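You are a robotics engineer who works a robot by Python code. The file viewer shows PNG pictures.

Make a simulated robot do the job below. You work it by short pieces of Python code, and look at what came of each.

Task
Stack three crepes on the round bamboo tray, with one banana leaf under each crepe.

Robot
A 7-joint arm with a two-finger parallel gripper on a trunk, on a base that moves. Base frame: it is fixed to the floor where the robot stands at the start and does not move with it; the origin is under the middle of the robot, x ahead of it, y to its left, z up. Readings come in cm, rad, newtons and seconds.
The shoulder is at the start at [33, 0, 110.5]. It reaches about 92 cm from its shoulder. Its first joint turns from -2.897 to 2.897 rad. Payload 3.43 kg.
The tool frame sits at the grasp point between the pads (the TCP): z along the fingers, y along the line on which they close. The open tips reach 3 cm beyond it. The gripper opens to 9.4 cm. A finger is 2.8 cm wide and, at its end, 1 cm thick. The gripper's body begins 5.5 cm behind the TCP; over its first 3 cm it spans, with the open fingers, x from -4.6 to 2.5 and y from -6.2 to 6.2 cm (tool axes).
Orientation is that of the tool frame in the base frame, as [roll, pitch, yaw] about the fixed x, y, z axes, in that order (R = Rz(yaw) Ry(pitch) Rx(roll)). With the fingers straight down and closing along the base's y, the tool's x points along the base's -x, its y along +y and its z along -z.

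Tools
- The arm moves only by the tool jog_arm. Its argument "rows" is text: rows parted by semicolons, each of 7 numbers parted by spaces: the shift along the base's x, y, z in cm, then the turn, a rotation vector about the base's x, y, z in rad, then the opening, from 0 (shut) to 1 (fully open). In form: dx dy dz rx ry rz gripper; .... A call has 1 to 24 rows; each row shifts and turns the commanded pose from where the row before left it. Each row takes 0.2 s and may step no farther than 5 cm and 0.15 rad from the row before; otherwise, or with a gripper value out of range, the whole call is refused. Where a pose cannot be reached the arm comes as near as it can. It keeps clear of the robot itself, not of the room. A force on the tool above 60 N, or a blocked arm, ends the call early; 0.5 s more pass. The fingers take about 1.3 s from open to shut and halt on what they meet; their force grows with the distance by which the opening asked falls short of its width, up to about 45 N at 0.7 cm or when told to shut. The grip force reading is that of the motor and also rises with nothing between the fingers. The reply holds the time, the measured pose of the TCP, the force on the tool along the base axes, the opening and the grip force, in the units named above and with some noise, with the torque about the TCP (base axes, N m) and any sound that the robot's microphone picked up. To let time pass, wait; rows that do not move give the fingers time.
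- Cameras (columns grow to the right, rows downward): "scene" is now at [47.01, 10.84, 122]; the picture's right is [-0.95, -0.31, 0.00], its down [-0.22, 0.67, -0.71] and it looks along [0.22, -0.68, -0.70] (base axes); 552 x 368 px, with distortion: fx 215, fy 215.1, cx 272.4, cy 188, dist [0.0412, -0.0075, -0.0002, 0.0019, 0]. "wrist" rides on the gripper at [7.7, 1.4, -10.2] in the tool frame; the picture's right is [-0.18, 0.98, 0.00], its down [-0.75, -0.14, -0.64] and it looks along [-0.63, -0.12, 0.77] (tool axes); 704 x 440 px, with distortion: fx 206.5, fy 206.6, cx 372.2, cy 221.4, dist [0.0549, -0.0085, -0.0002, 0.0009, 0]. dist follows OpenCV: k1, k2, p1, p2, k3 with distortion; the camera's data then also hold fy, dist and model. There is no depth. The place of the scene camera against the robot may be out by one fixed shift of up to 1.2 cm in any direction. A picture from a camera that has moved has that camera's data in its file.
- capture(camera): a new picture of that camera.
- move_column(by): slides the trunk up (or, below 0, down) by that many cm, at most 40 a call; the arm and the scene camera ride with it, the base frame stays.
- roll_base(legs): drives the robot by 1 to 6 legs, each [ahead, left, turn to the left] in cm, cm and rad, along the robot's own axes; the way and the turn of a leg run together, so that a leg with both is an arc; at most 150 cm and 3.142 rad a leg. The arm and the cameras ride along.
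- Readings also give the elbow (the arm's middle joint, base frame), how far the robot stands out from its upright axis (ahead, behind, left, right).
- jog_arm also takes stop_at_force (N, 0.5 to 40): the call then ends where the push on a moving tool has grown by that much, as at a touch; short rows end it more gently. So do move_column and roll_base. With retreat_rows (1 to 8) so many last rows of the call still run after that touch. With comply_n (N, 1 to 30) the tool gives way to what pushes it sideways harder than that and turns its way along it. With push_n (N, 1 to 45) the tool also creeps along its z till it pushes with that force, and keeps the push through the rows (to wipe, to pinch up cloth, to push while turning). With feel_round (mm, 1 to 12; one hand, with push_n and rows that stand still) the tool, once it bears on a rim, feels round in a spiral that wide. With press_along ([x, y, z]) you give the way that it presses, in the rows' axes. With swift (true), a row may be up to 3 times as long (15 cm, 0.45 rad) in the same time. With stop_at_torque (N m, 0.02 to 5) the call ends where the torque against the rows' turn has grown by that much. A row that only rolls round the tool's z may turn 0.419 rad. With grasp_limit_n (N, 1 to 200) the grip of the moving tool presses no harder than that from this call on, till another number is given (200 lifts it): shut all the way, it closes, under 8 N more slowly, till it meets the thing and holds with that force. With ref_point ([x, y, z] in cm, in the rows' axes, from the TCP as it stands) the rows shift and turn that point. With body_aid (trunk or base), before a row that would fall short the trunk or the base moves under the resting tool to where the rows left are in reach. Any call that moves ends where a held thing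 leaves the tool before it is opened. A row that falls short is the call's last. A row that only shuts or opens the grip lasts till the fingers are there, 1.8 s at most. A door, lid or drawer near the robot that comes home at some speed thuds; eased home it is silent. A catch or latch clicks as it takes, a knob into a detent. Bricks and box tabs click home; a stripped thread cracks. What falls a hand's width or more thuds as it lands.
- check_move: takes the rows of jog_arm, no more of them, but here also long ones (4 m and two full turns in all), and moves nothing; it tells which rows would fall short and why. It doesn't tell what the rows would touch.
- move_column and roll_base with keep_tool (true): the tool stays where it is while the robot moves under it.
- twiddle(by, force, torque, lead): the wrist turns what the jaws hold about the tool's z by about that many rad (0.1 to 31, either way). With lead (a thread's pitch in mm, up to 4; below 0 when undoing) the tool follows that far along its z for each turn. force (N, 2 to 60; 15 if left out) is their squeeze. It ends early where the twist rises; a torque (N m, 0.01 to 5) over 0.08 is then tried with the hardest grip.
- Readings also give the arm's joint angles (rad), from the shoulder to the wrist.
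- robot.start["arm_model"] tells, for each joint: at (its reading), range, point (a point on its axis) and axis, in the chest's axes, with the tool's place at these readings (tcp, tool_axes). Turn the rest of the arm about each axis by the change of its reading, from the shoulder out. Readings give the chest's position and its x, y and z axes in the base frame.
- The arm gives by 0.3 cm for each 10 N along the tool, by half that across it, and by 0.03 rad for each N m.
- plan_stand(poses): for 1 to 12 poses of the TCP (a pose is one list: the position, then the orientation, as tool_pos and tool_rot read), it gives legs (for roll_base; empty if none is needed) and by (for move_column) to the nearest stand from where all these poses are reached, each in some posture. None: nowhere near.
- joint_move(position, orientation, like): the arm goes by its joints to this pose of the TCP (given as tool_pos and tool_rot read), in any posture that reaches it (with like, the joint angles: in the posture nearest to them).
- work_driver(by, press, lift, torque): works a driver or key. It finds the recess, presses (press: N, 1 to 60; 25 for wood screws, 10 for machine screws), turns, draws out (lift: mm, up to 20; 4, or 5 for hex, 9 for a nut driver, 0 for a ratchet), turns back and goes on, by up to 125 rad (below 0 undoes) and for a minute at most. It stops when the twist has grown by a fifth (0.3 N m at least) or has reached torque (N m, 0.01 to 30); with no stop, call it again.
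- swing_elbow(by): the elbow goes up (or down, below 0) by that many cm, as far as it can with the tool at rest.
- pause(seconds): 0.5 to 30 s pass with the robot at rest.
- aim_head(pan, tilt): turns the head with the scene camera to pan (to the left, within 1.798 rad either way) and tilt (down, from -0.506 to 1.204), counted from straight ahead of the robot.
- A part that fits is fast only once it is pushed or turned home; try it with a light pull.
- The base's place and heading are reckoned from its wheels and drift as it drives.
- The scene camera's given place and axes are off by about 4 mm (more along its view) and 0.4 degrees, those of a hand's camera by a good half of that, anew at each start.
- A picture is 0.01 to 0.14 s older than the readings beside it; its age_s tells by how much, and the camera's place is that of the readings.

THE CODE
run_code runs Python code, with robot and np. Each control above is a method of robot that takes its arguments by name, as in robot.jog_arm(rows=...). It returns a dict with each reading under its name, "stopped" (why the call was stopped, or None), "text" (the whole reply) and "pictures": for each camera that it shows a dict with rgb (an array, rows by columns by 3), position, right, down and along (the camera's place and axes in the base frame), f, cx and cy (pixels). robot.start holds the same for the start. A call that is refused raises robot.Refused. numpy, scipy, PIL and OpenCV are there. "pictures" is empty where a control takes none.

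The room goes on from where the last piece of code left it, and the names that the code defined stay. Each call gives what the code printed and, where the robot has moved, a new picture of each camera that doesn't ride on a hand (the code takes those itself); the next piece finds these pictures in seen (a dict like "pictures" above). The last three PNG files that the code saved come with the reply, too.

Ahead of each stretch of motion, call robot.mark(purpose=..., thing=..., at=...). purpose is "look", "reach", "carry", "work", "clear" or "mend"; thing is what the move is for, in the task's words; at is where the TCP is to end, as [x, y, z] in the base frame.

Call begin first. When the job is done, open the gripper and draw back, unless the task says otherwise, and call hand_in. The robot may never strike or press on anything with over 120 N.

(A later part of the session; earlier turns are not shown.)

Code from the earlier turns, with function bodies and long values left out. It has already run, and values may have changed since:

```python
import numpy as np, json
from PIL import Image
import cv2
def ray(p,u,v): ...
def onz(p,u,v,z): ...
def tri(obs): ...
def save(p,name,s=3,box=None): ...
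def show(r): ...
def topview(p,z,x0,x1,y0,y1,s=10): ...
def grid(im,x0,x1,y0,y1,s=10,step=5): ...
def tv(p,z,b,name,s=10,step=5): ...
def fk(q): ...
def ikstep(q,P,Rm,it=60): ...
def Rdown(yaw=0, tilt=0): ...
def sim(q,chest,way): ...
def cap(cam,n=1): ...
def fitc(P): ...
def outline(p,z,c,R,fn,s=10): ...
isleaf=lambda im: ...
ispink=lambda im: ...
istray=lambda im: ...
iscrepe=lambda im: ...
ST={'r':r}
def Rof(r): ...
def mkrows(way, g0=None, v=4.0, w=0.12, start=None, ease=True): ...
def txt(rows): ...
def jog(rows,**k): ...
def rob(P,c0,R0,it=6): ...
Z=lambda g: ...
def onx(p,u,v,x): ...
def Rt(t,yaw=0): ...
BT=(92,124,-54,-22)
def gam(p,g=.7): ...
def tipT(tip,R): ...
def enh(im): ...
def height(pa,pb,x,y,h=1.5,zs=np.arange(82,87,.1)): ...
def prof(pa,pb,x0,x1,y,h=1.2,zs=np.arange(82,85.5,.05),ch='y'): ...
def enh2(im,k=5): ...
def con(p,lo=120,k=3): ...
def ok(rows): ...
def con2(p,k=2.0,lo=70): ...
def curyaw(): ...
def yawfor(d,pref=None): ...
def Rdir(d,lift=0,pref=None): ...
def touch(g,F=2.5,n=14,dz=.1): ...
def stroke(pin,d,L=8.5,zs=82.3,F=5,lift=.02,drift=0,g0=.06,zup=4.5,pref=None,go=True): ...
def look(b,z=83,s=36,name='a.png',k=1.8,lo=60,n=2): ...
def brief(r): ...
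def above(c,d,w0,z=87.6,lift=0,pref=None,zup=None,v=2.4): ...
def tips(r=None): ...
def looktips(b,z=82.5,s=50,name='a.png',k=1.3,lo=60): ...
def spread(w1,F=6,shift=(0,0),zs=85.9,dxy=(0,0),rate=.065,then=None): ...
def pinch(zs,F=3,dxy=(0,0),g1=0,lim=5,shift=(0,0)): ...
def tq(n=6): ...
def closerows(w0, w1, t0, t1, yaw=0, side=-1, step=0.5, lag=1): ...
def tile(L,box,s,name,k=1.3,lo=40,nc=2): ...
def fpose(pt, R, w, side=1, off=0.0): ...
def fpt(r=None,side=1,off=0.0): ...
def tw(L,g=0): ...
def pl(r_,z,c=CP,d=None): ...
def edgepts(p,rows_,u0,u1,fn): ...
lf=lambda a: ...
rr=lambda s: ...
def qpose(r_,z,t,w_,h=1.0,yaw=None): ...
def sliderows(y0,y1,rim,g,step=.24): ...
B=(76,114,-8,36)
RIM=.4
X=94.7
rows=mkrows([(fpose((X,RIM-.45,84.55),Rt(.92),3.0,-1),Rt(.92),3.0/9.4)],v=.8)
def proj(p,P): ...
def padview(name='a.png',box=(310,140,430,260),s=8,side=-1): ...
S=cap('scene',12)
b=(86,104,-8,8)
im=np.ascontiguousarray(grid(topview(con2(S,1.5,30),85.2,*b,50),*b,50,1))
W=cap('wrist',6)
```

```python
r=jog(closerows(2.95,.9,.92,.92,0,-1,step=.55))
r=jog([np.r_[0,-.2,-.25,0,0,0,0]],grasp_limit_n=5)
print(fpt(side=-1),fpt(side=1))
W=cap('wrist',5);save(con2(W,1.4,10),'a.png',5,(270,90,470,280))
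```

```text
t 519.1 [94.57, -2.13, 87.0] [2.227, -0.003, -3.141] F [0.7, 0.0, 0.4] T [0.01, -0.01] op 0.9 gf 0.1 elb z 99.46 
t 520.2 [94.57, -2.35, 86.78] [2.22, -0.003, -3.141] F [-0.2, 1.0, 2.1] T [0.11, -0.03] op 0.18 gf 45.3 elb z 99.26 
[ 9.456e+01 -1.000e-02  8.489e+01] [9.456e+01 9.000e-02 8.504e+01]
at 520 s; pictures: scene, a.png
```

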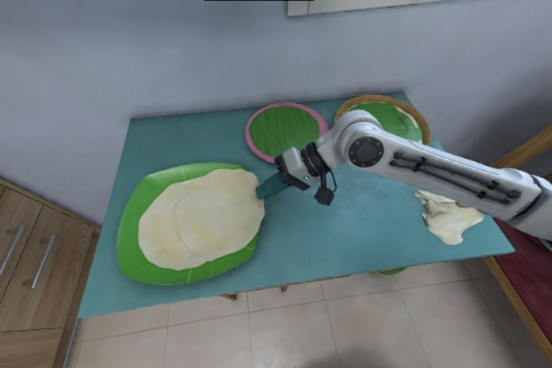

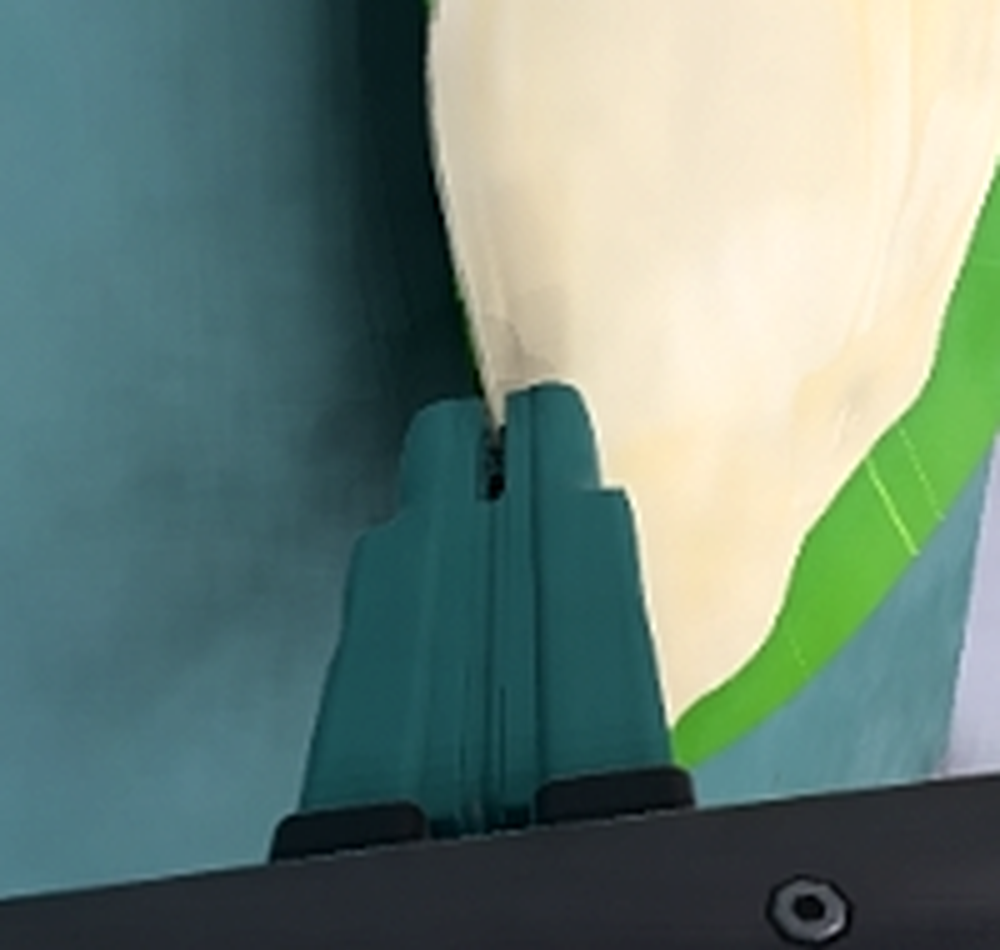

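```python
robot.mark(purpose="carry",thing="crepe",at=[114.6,-44.1,88.2])
rows=mkrows(tw([((94.0,-2.6,86.0),.96,-.12),((91.8,-7.8,86.4),1.0,-.25)]),v=1.3,w=.08)
if ok(rows): r=jog(rows,grasp_limit_n=5)
W=cap('wrist',3);save(con2(W,1.3,10),'a.png',1.5)
S=cap('scene',6);Image.fromarray(grid(topview(con2(S,2,70),83.3,76,114,-14,36,18),76,114,-14,36,18,2)).save('b.png')
```

```text
t 522.2 [91.23, -10.31, 87.94] [2.145, 0.004, 2.897] F [-0.2, 0.0, -0.4] T [-0.01, -0.02] op 0.19 gf 5.2 elb z 98.44
at 522 s; pictures: scene, a.png, b.png
```

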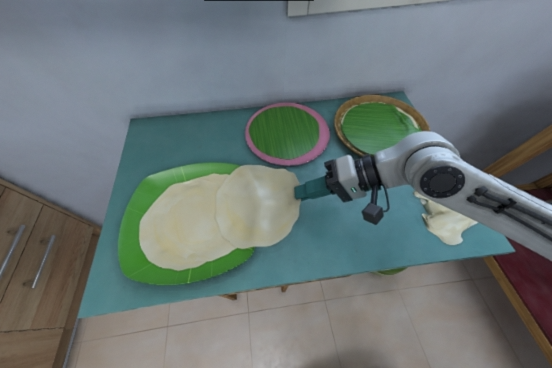

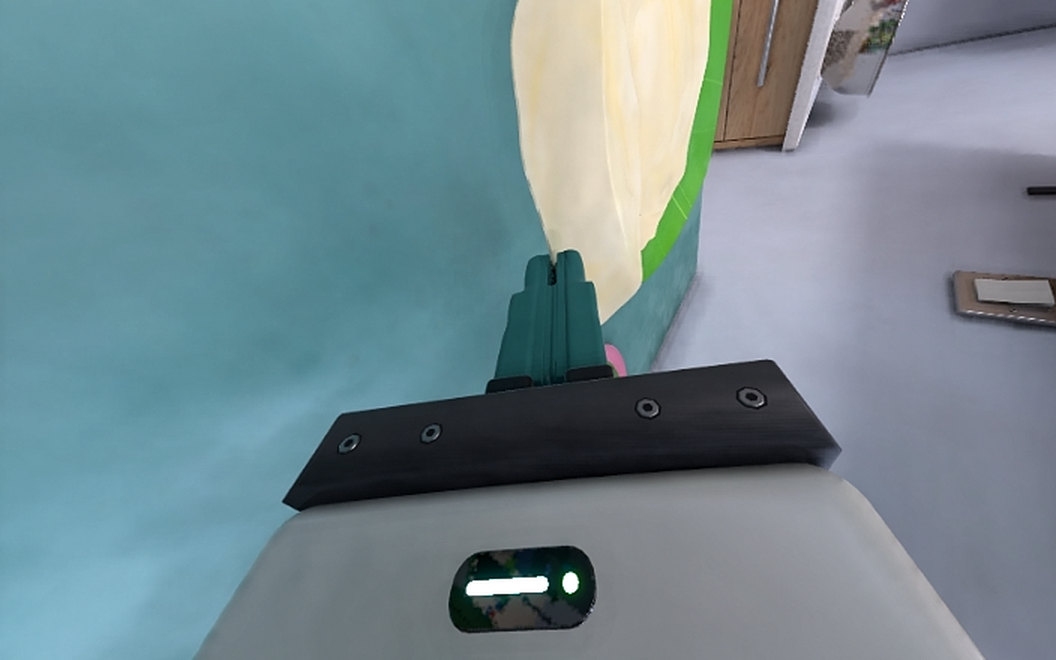

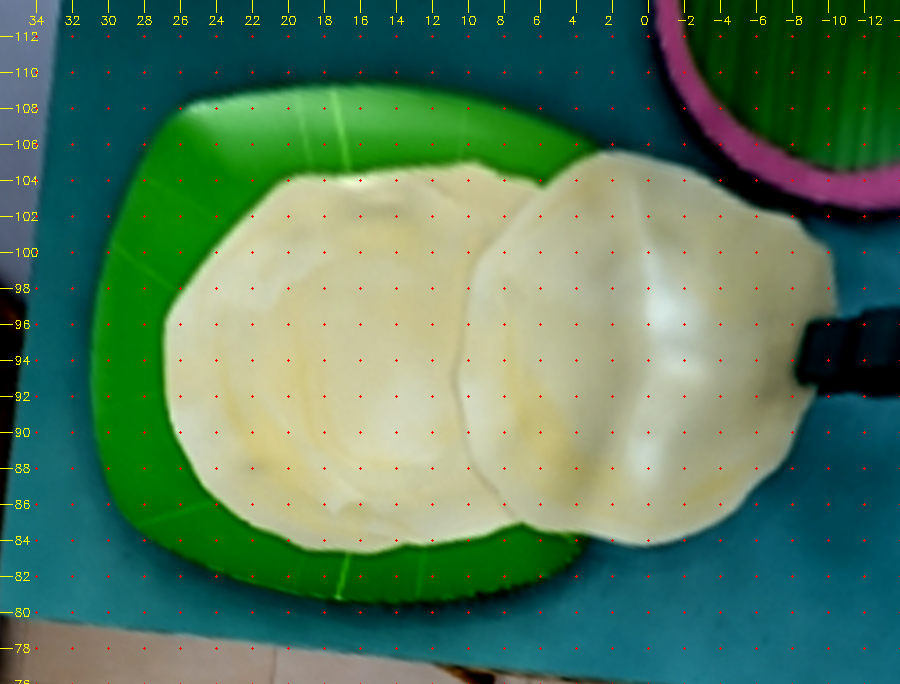

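```python
rows=mkrows(tw([((89,-14,86),.9,-.2),((89.6,-20,86),.8,.15),((94,-26.8,86.7),.65,.55),((100,-31.9,87.4),.55,.75)]),v=1.6,w=.1)
if ok(rows): r=jog(rows)
W=cap('wrist',3);save(con2(W,1.3,10),'a.png',1.5)
S=cap('scene',6);Image.fromarray(grid(topview(con2(S,1.5,40),83.3,76,124,-54,4,16),76,124,-54,4,16,2)).save('b.png')
```

```text
t 526.4 [101.17, -32.89, 90.08] [2.592, -0.003, -2.4] F [-0.6, -0.3, -0.4] T [-0.01, 0.03] op 0.19 gf 5.2 elb z 112.67
at 526 s; pictures: scene, a.png, b.png
```

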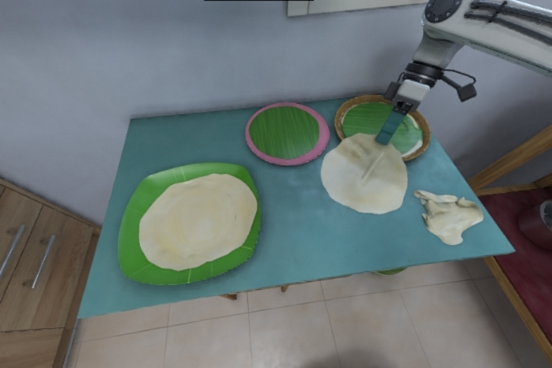

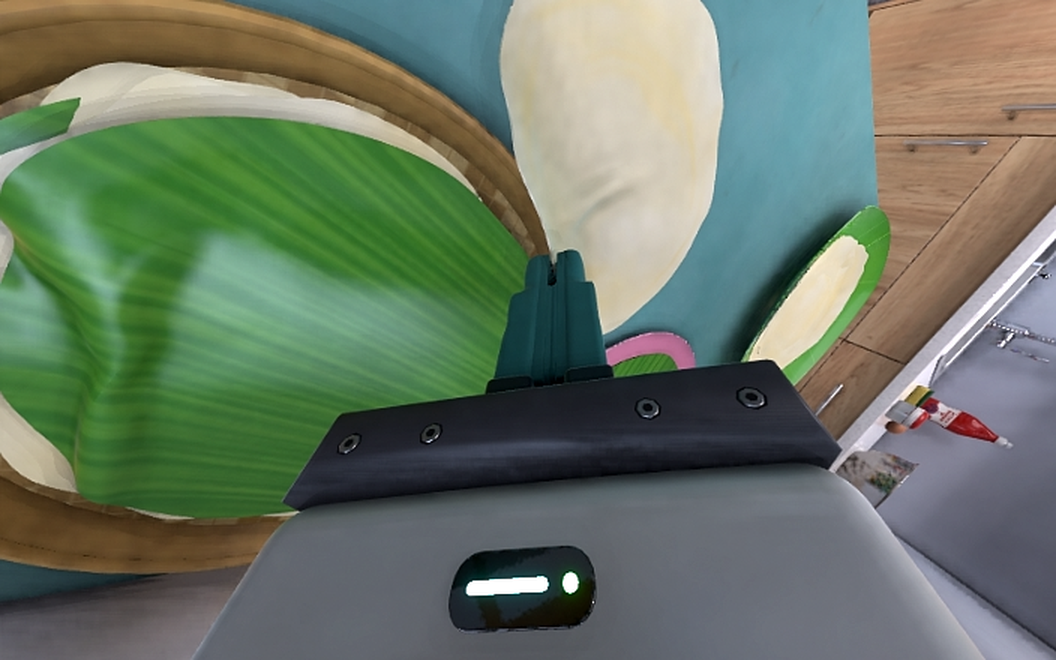

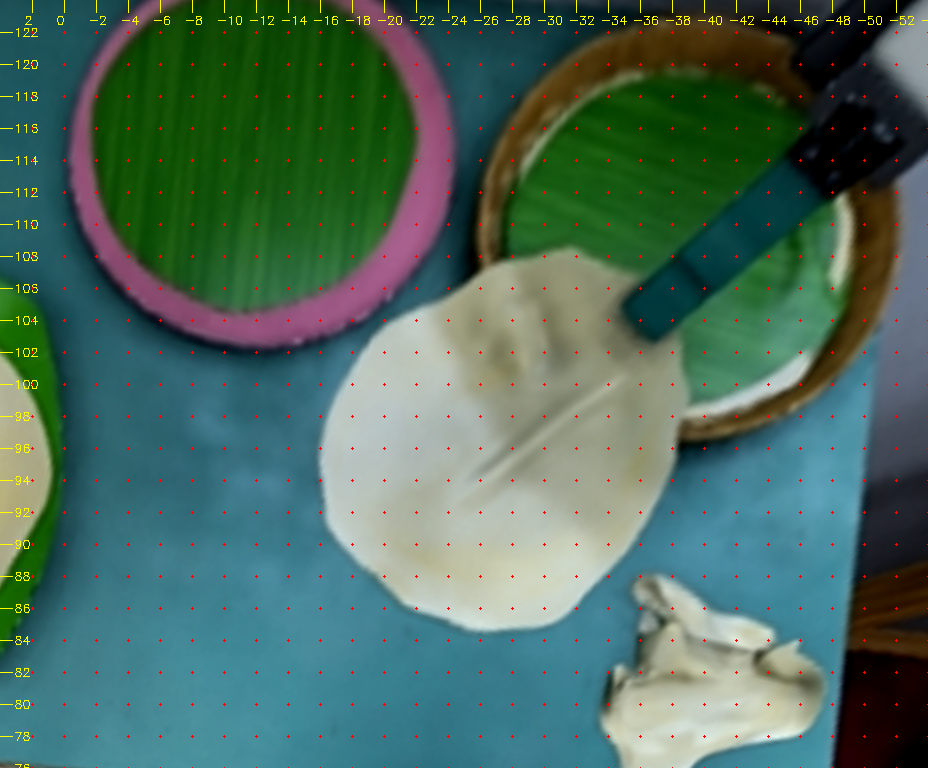

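```python
rows=mkrows(tw([((105,-36.2,87.6),.45,.78),((109,-39.7,87.4),.33,.78),((112.3,-42.4,86.7),.2,.8)]),v=1.5,w=.1)
if ok(rows): r=jog(rows)
W=cap('wrist',3);save(con2(W,1.3,10),'a.png',1.5)
S=cap('scene',6);save(con2(S,1.3,30),'b.png',7,(320,80,450,190))
Image.fromarray(grid(topview(con2(W,1.3,10),84,*BT,26),*BT,26,2)).save('c.png')
```

```text
t 529.3 [112.56, -43.05, 89.35] [2.939, 0.001, -2.34] F [-0.8, -0.5, 0.2] T [0.03, 0.01] op 0.19 gf 5.3 elb z 114.22
at 529 s; pictures: scene, a.png, b.png, c.png
```

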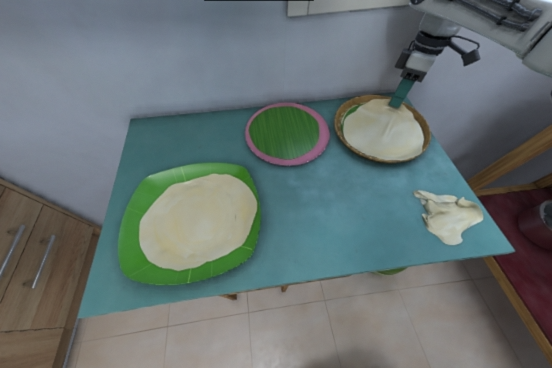

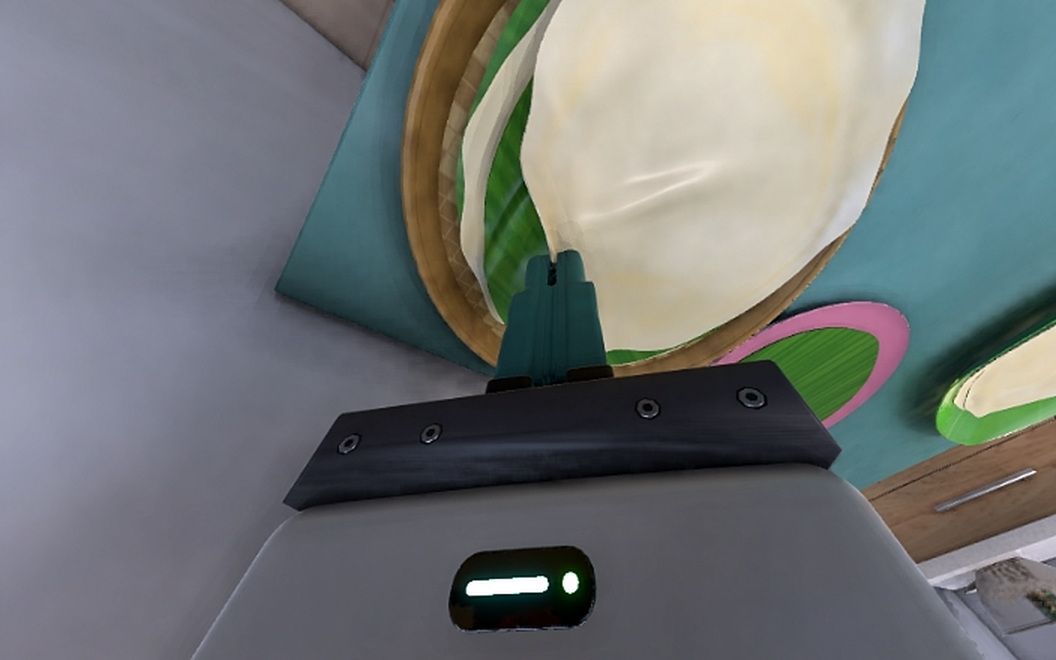

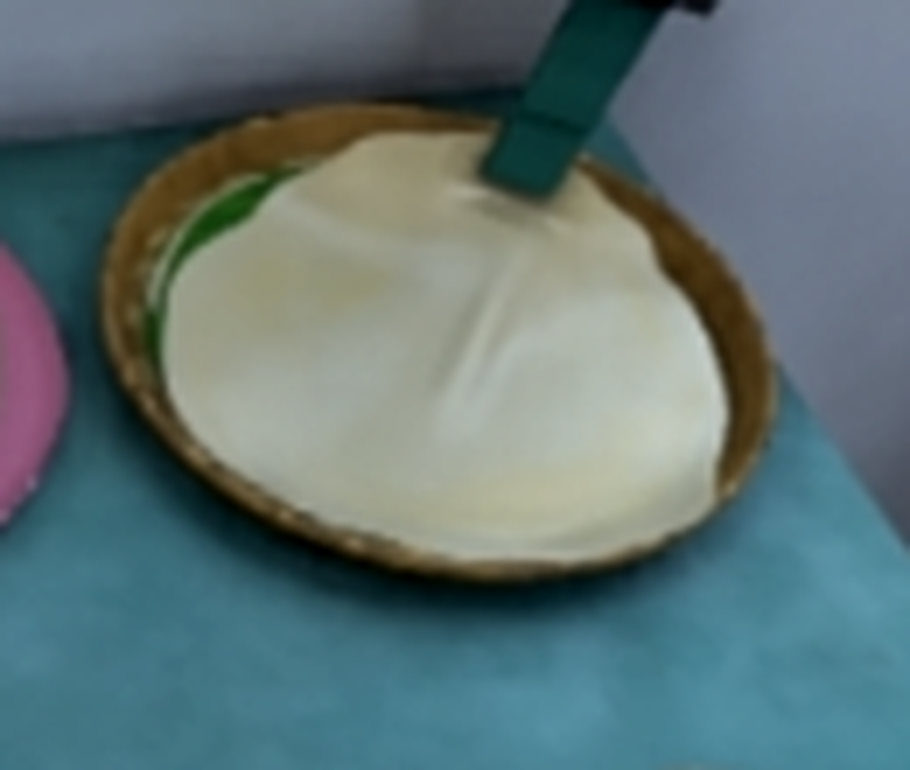

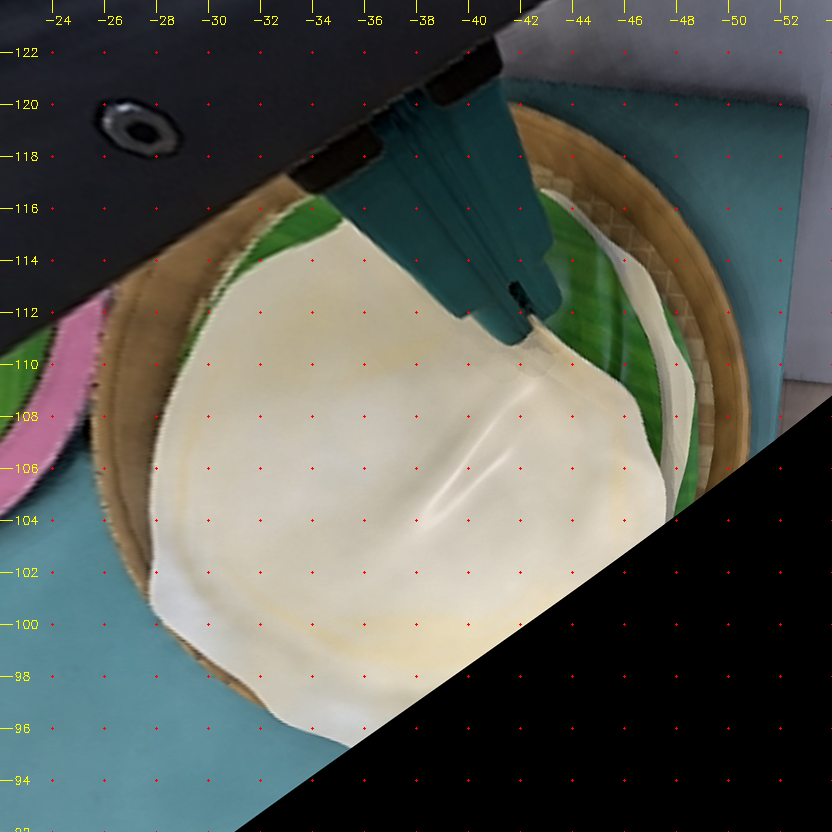

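```python
rows=mkrows(tw([((114.0,-43.1,86.1),.14,.82),((115.1,-43.7,85.2),.1,.85)]),v=1.0,w=.08)
if ok(rows): r=jog(rows)
print((np.array(r['tool_pos'])+3*Rof(r)[:,2]).round(2))
W=cap('wrist',3);save(con2(W,1.3,10),'a.png',1.5)
S=cap('scene',6);save(con2(S,1.3,30),'b.png',7,(320,80,450,190))
Image.fromarray(grid(topview(con2(W,1.3,10),84,*BT,26),*BT,26,2)).save('c.png')
```

```text
t 530.7 [115.33, -43.97, 88.26] [3.048, -0.002, -2.288] F [-0.5, -0.1, -0.7] T [0.0, -0.01] op 0.19 gf 5.8 elb z 113.59 
[115.11 -43.79  85.27]
at 531 s; pictures: scene, a.png, b.png, c.png
```

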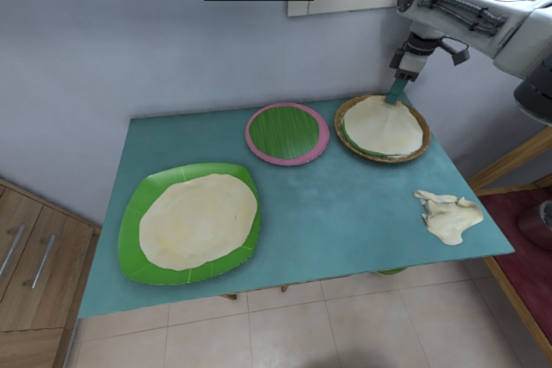

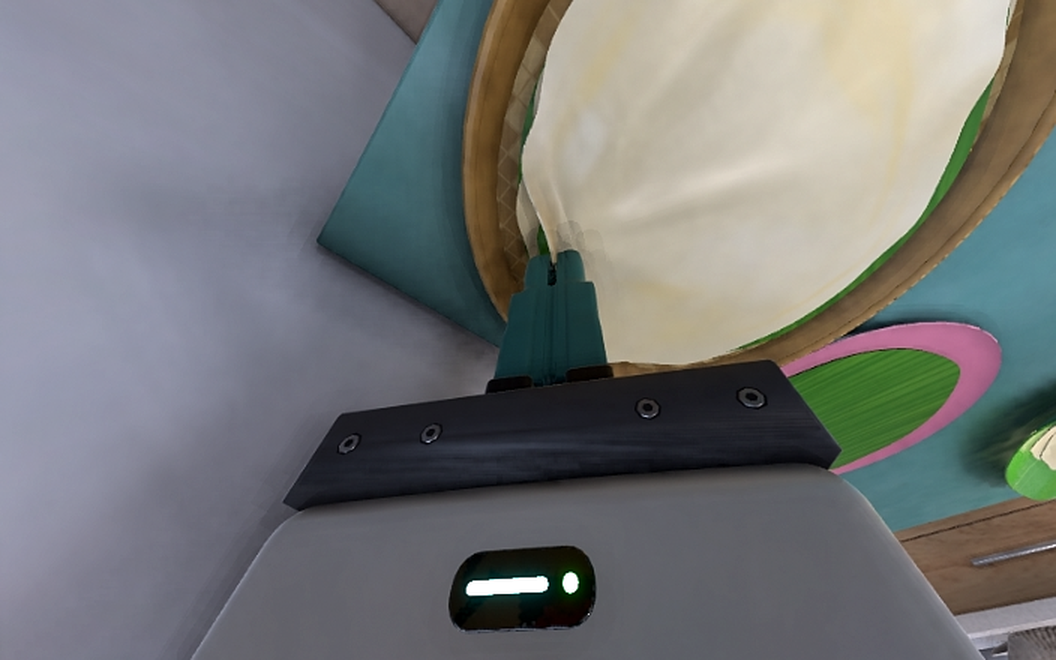

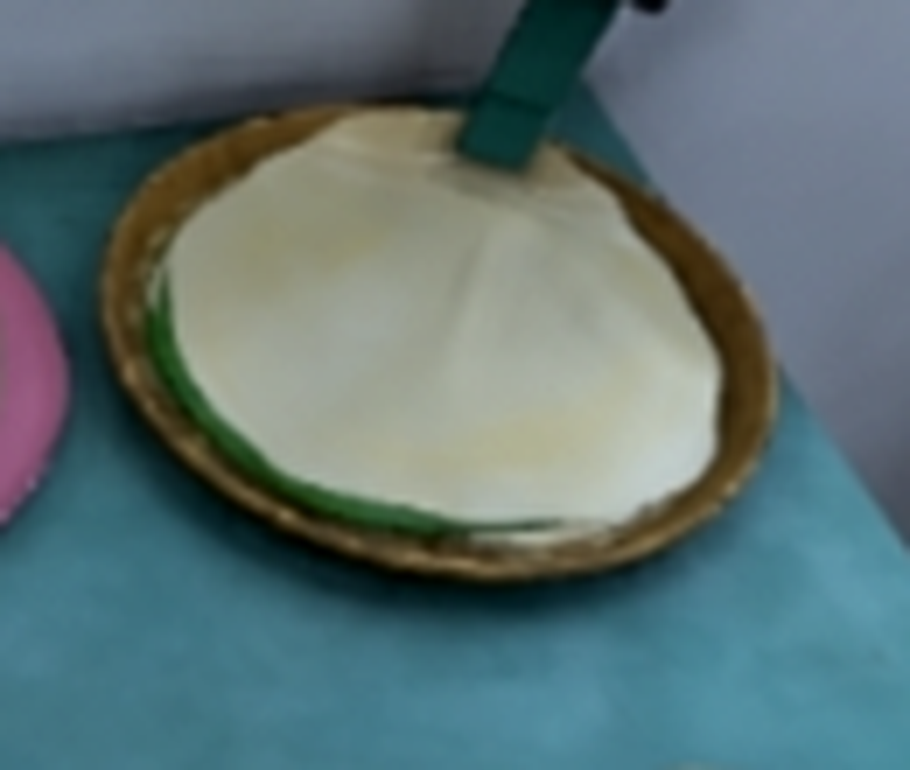

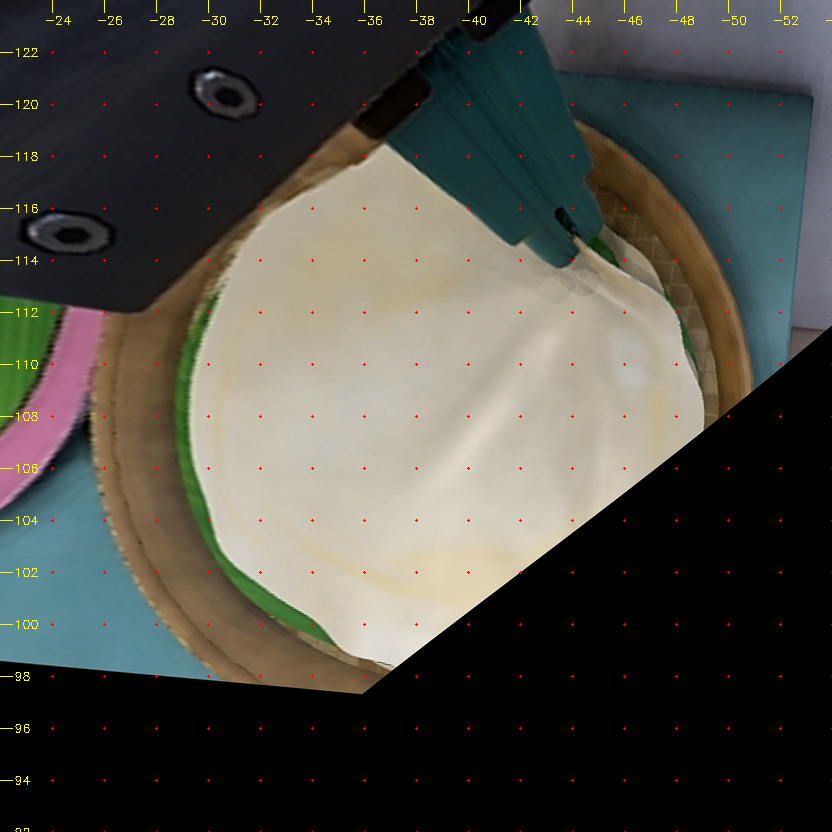

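```python
robot.mark(purpose="clear",thing="crepe",at=[109,-38,94])
r=jog([Z(.11)],grasp_limit_n=200)
rows=mkrows(tw([((116.0,-44.6,85.0),.1,.85),((115.9,-44.5,86.9),.08,.83),((109,-38,91),0,.6)],g=.11),v=1.5,w=.1)
if ok(rows): r=jog(rows)
W=cap('wrist',5);save(con2(W,1.4,10),'a.png',1.5)
S=cap('scene',6);save(con2(S,1.3,30),'b.png',7,(320,80,450,190))
Image.fromarray(grid(topview(con2(W,1.5,20),84,*BT,26),*BT,26,2)).save('c.png')
```

```text
t 531.5 [115.37, -43.96, 88.23] [3.048, -0.002, -2.288] F [-0.1, 0.4, -0.4] T [-0.03, -0.02] op 0.97 gf 0.1 elb z 114.01 
   > mean force: [0.11, -0.11, 0.1]
t 534.2 [108.74, -37.69, 93.99] [3.138, 0.001, -2.543] F [0.2, 0.8, -0.8] T [-0.02, 0.0] op 0.97 gf 0.0 elb z 114.81
at 534 s; pictures: scene, a.png, b.png, c.png
```

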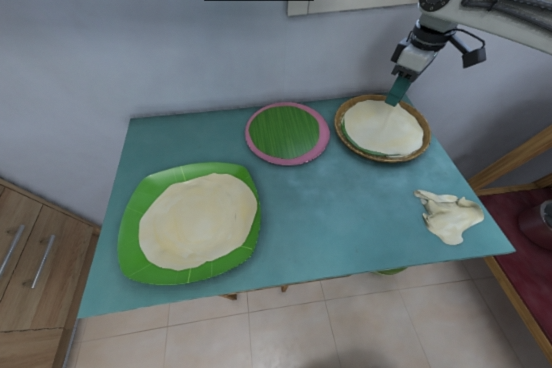

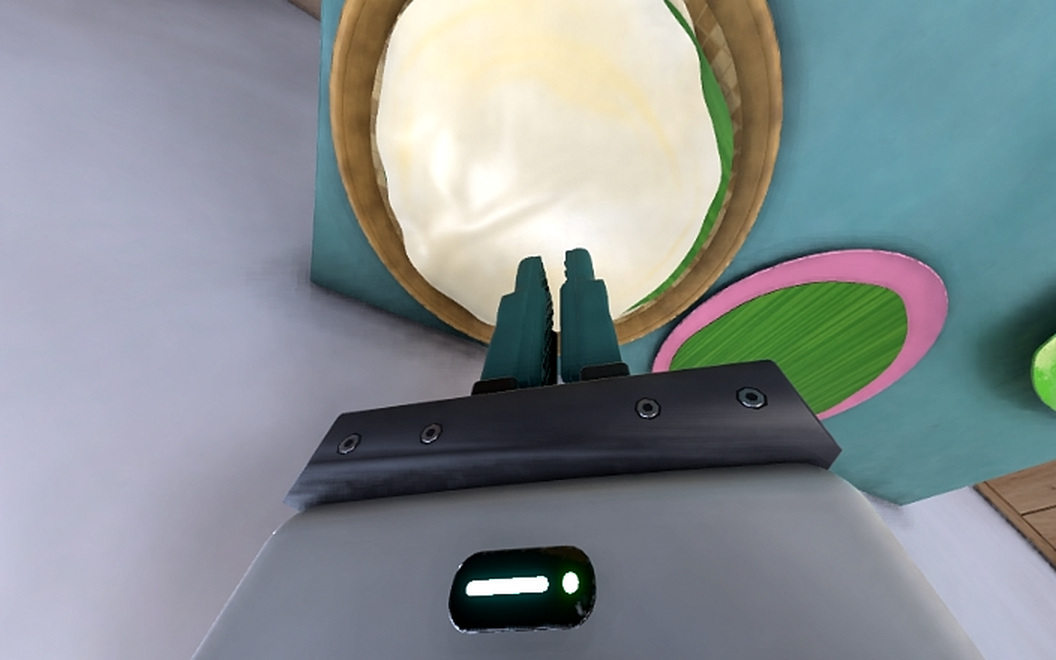

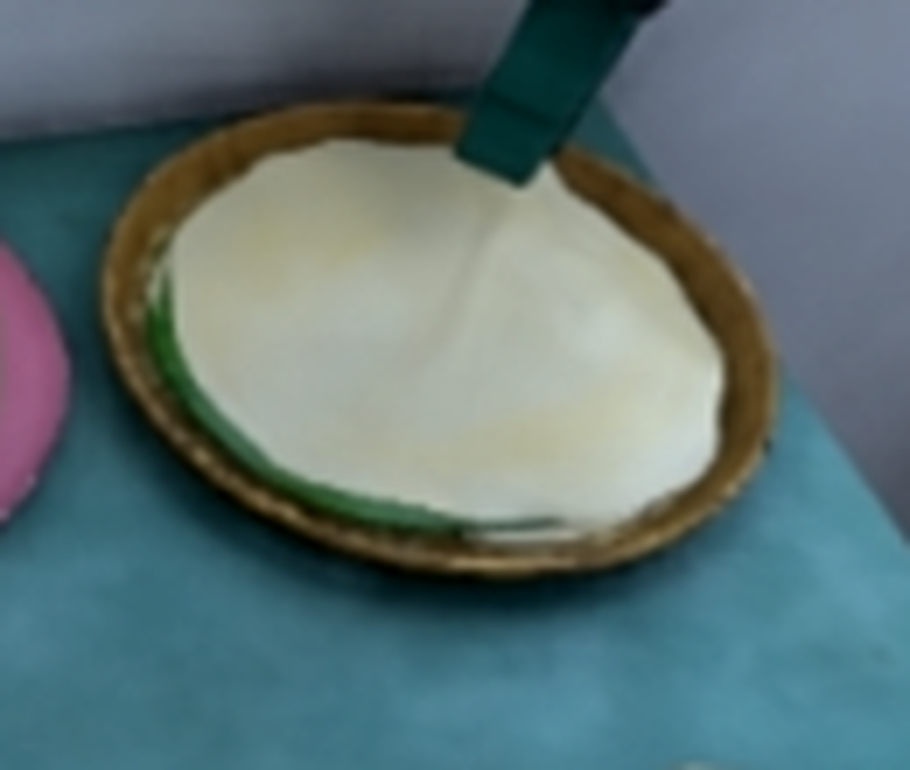

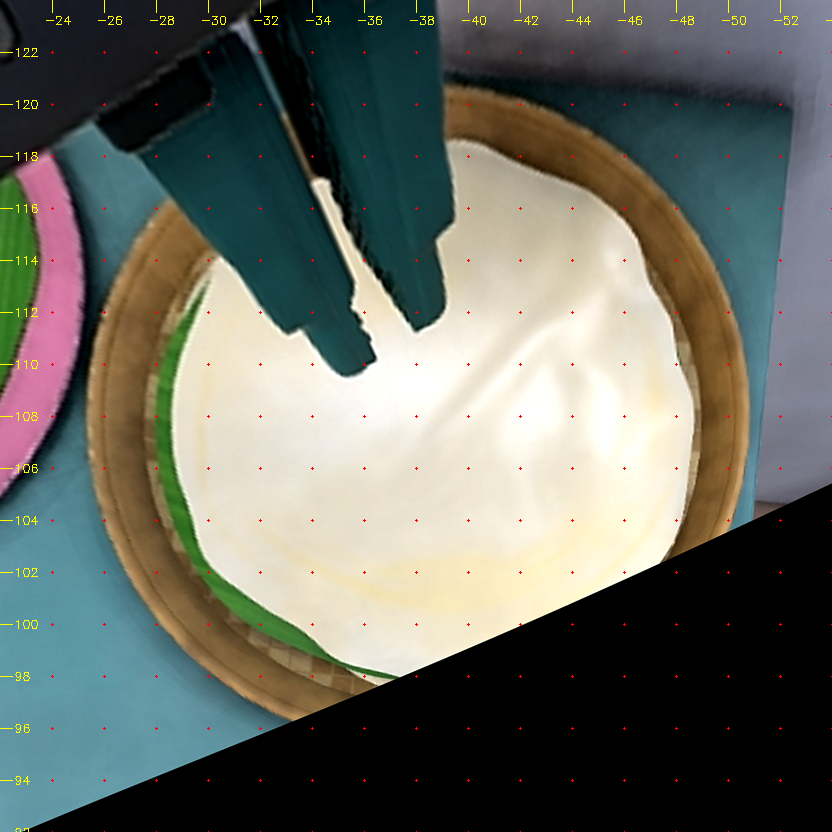

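```python
S=cap('scene',10)
b=(70,92,-52,-30)
Image.fromarray(grid(topview(con2(S,1.6,50),83,*b,40),*b,40,1)).save('a.png')
Image.fromarray(grid(topview(con2(S,2.5,90),83.3,*B,22),*B,22,2)).save('b.png')
```

```text
at 534 s; pictures: a.png, b.png
```

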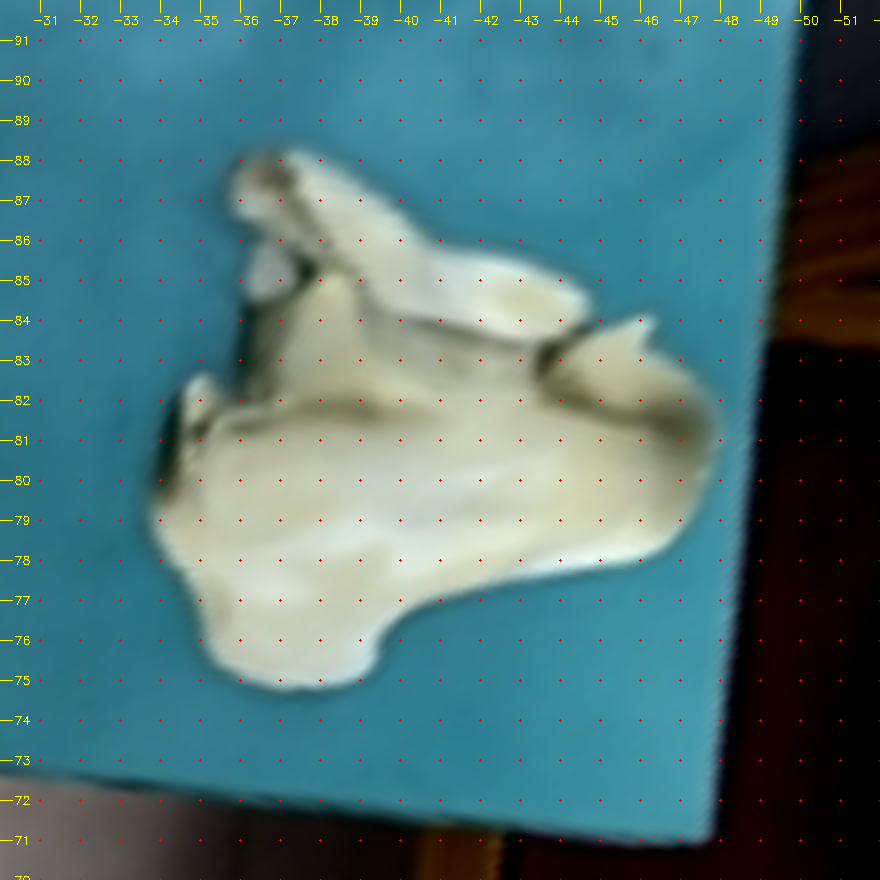

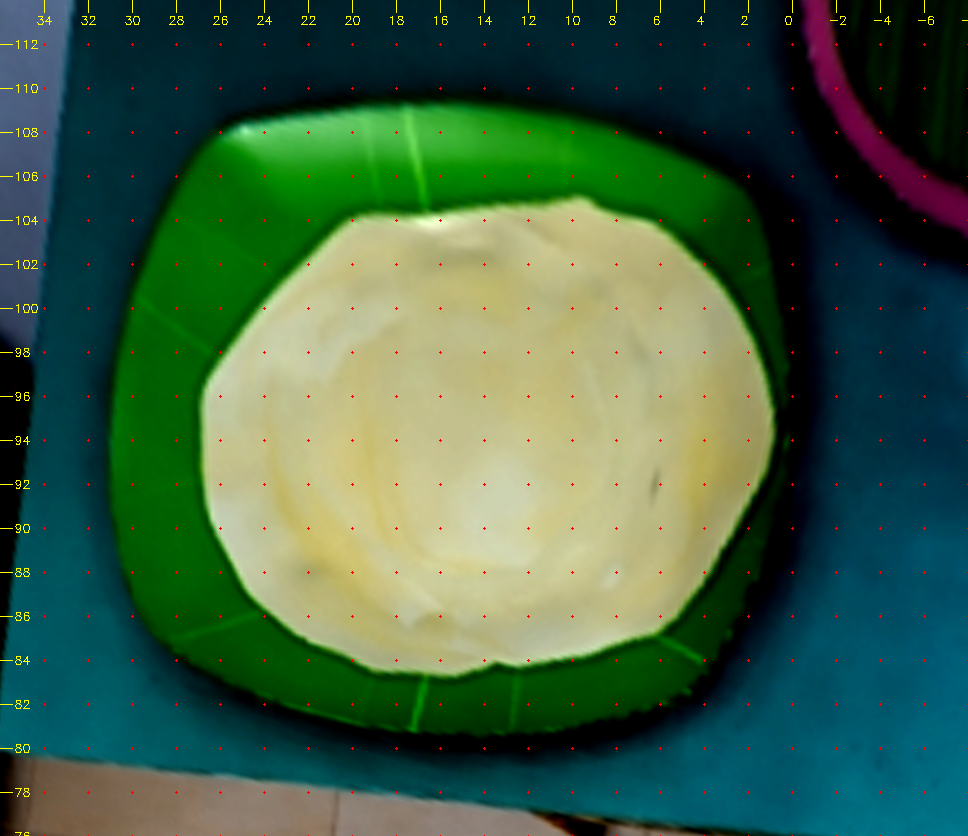

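```python
robot.mark(purpose="mend",thing="crumpled spare crepe",at=[81,-45.5,85.6])
R=Rt(0,0)
rows=mkrows([((96,-41.5,94.5),Rt(0,.25),.4),((82,-45,91.5),R,.5)],v=3.6,w=.12)
if ok(rows): r=jog(rows)
W=cap('wrist',5);save(con2(W,1.4,20),'a.png',2.5,(170,0,570,320));WA=W
b=(70,92,-52,-30)
Image.fromarray(grid(topview(con2(W,1.5,30),82.6,*b,40),*b,40,1)).save('c.png')
print(W['position'])
```

```text
t 536.4 [82.03, -45.23, 91.63] [3.14, 0.003, 3.138] F [-0.4, 0.1, 0.0] T [-0.01, 0.03] op 4.69 gf 0.0 elb z 111.03 
[ 74.22 -43.66 101.74]
at 536 s; pictures: scene, a.png, c.png
```

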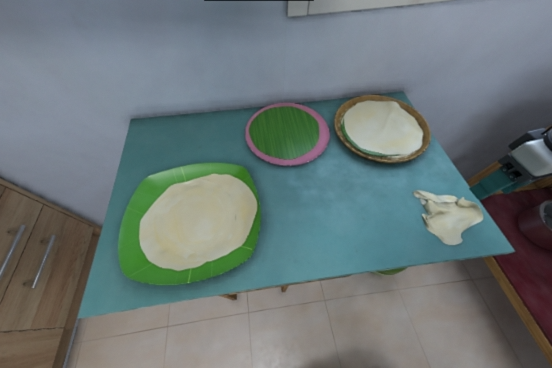

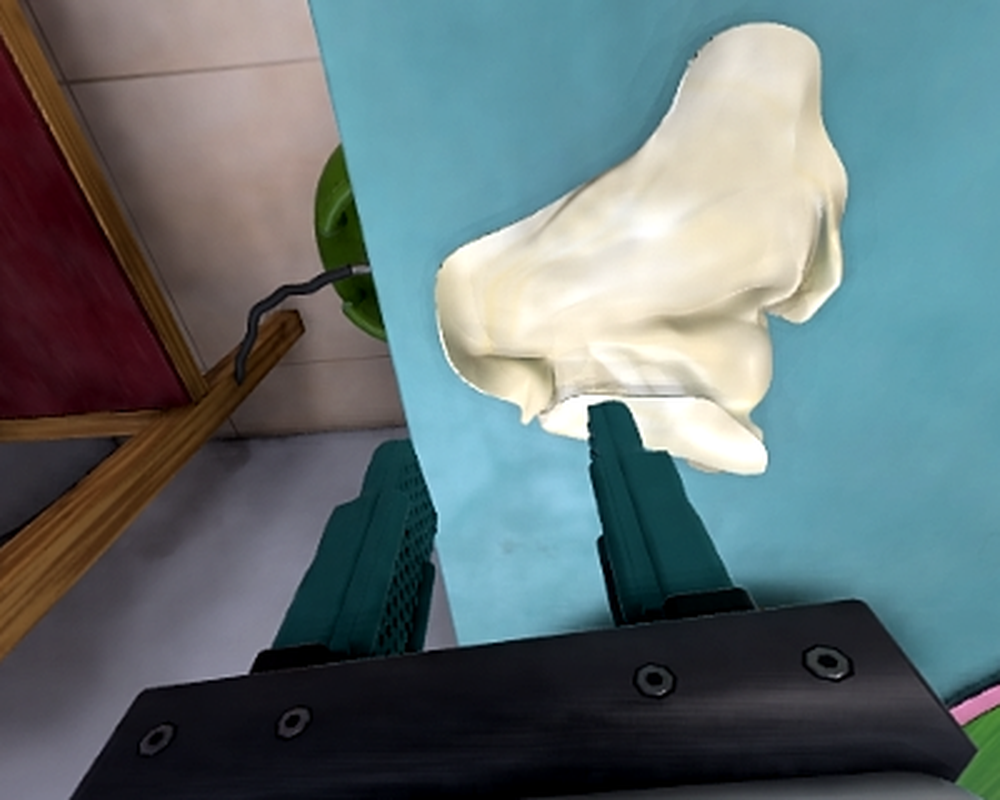

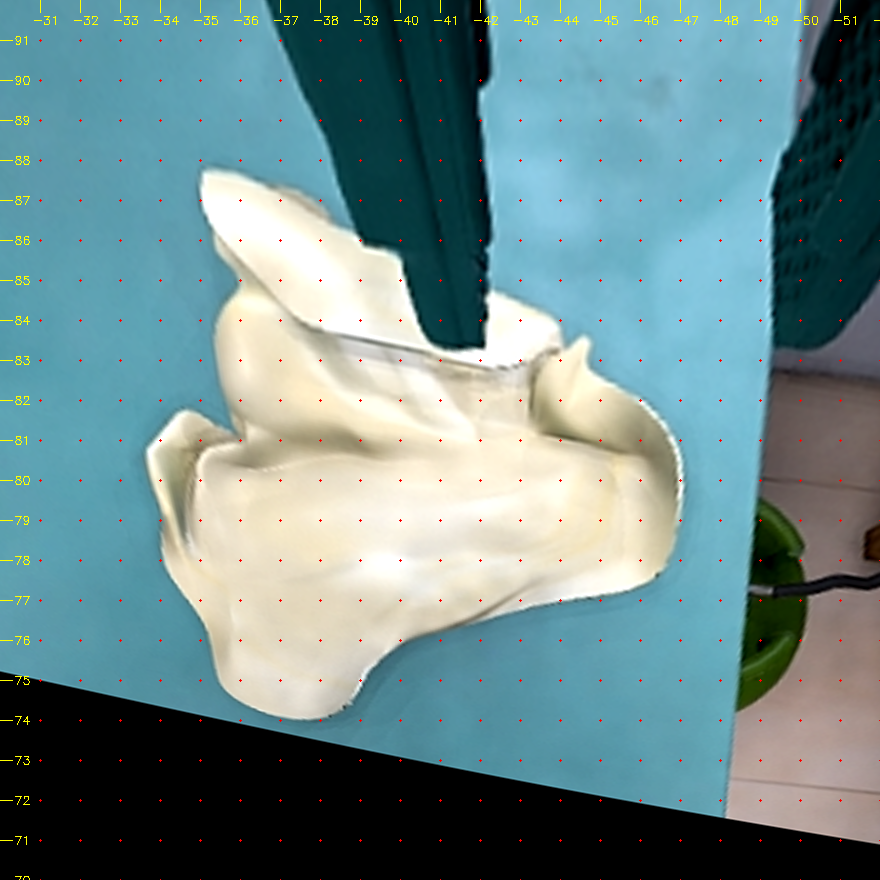

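```python
R=Rt(0,-.05)
rows=mkrows([((79.8,-46.1,88.3),R,.36),((79.5,-46.2,85.95),R,.33)],v=1.5,w=.1)
if ok(rows): r=jog(rows,stop_at_force=4)
W1=cap('wrist',3)
r=jog([Z(.22),Z(.12),Z(0)],grasp_limit_n=8)
W2=cap('wrist',3);tile([W1,W2],(260,60,500,280),3,'a.png',1.4,20)
```

```text
t 540.1 [79.49, -46.04, 85.89] [3.138, -0.005, 3.097] F [-0.1, -0.5, 1.0] T [0.0, 0.0] op 4.03 gf 0.1 elb z 108.02 
t 542.7 [79.53, -46.07, 85.9] [3.138, 0.003, 3.095] F [0.4, 0.8, 0.1] T [0.01, 0.0] op 0.19 gf 10.1 elb z 107.73 
   > mean force: [0.05, 0.03, 0.02]
at 543 s; pictures: scene, a.png
```

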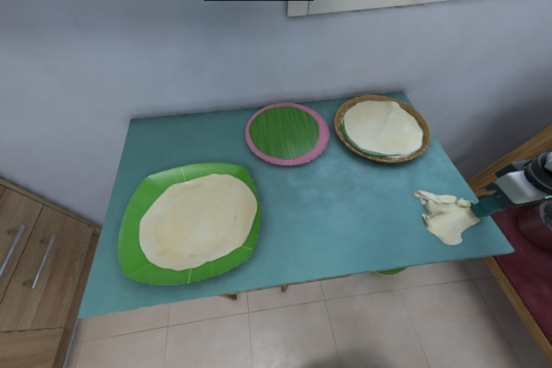

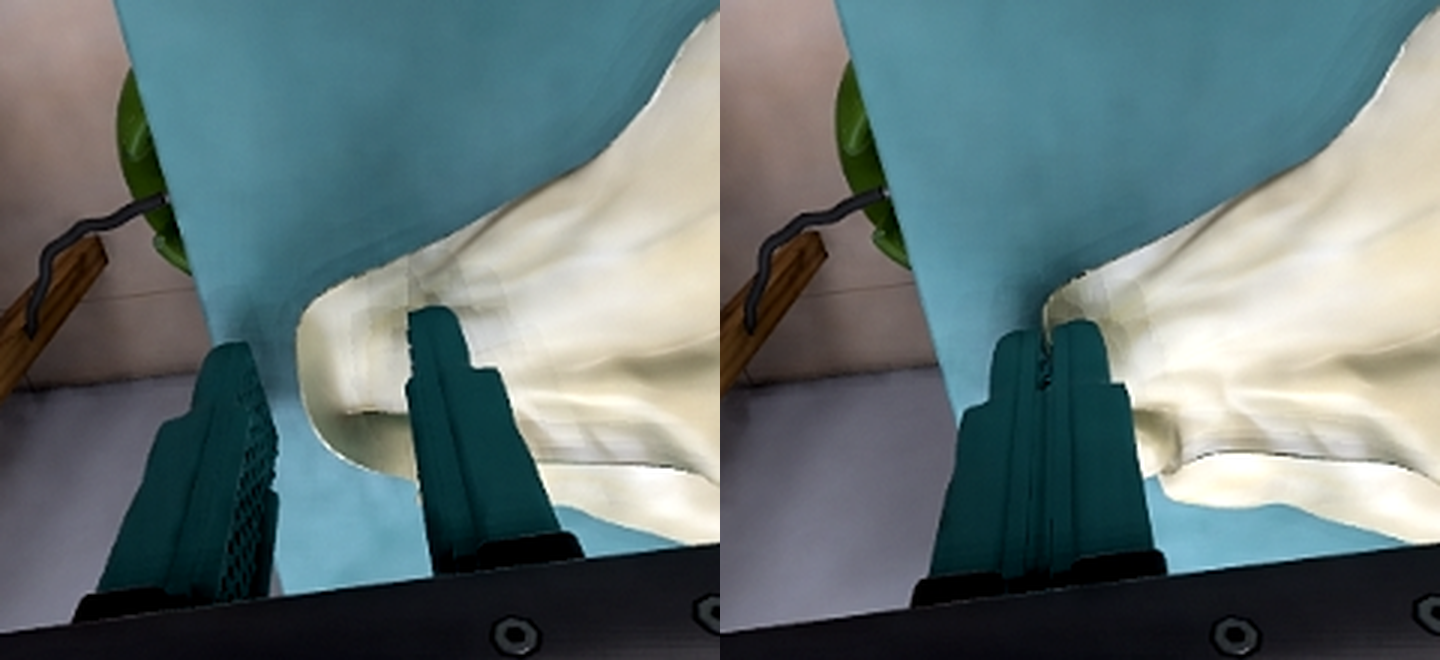

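```python
robot.mark(purpose="mend",thing="crumpled spare crepe",at=[94.3,9,87.5])
rows=mkrows([((80.3,-43.5,91),Rt(0,-.05),0),((82,-39,99),Rt(0,.1),0),((86.5,-28,104),Rt(0,.7),0),((91,-14,104.5),Rt(0,1.5),0)],v=2.4,w=.12)
if ok(rows): r=jog(rows)
print(r["joints allow a turn about the tool's z of"])
W=cap('wrist',3);save(con2(W,1.4,20),'a.png',1.5)
S=cap('scene',4);save(S,'b.png',2)
```

```text
t 547.2 [91.09, -13.95, 104.59] [-3.132, -0.006, -1.645] F [0.2, -0.4, 0.2] T [0.01, -0.02] op 0.17 gf 9.7 elb z 121.02 
[3.142, -2.967]
at 552 s; pictures: scene, a.png, b.png
```

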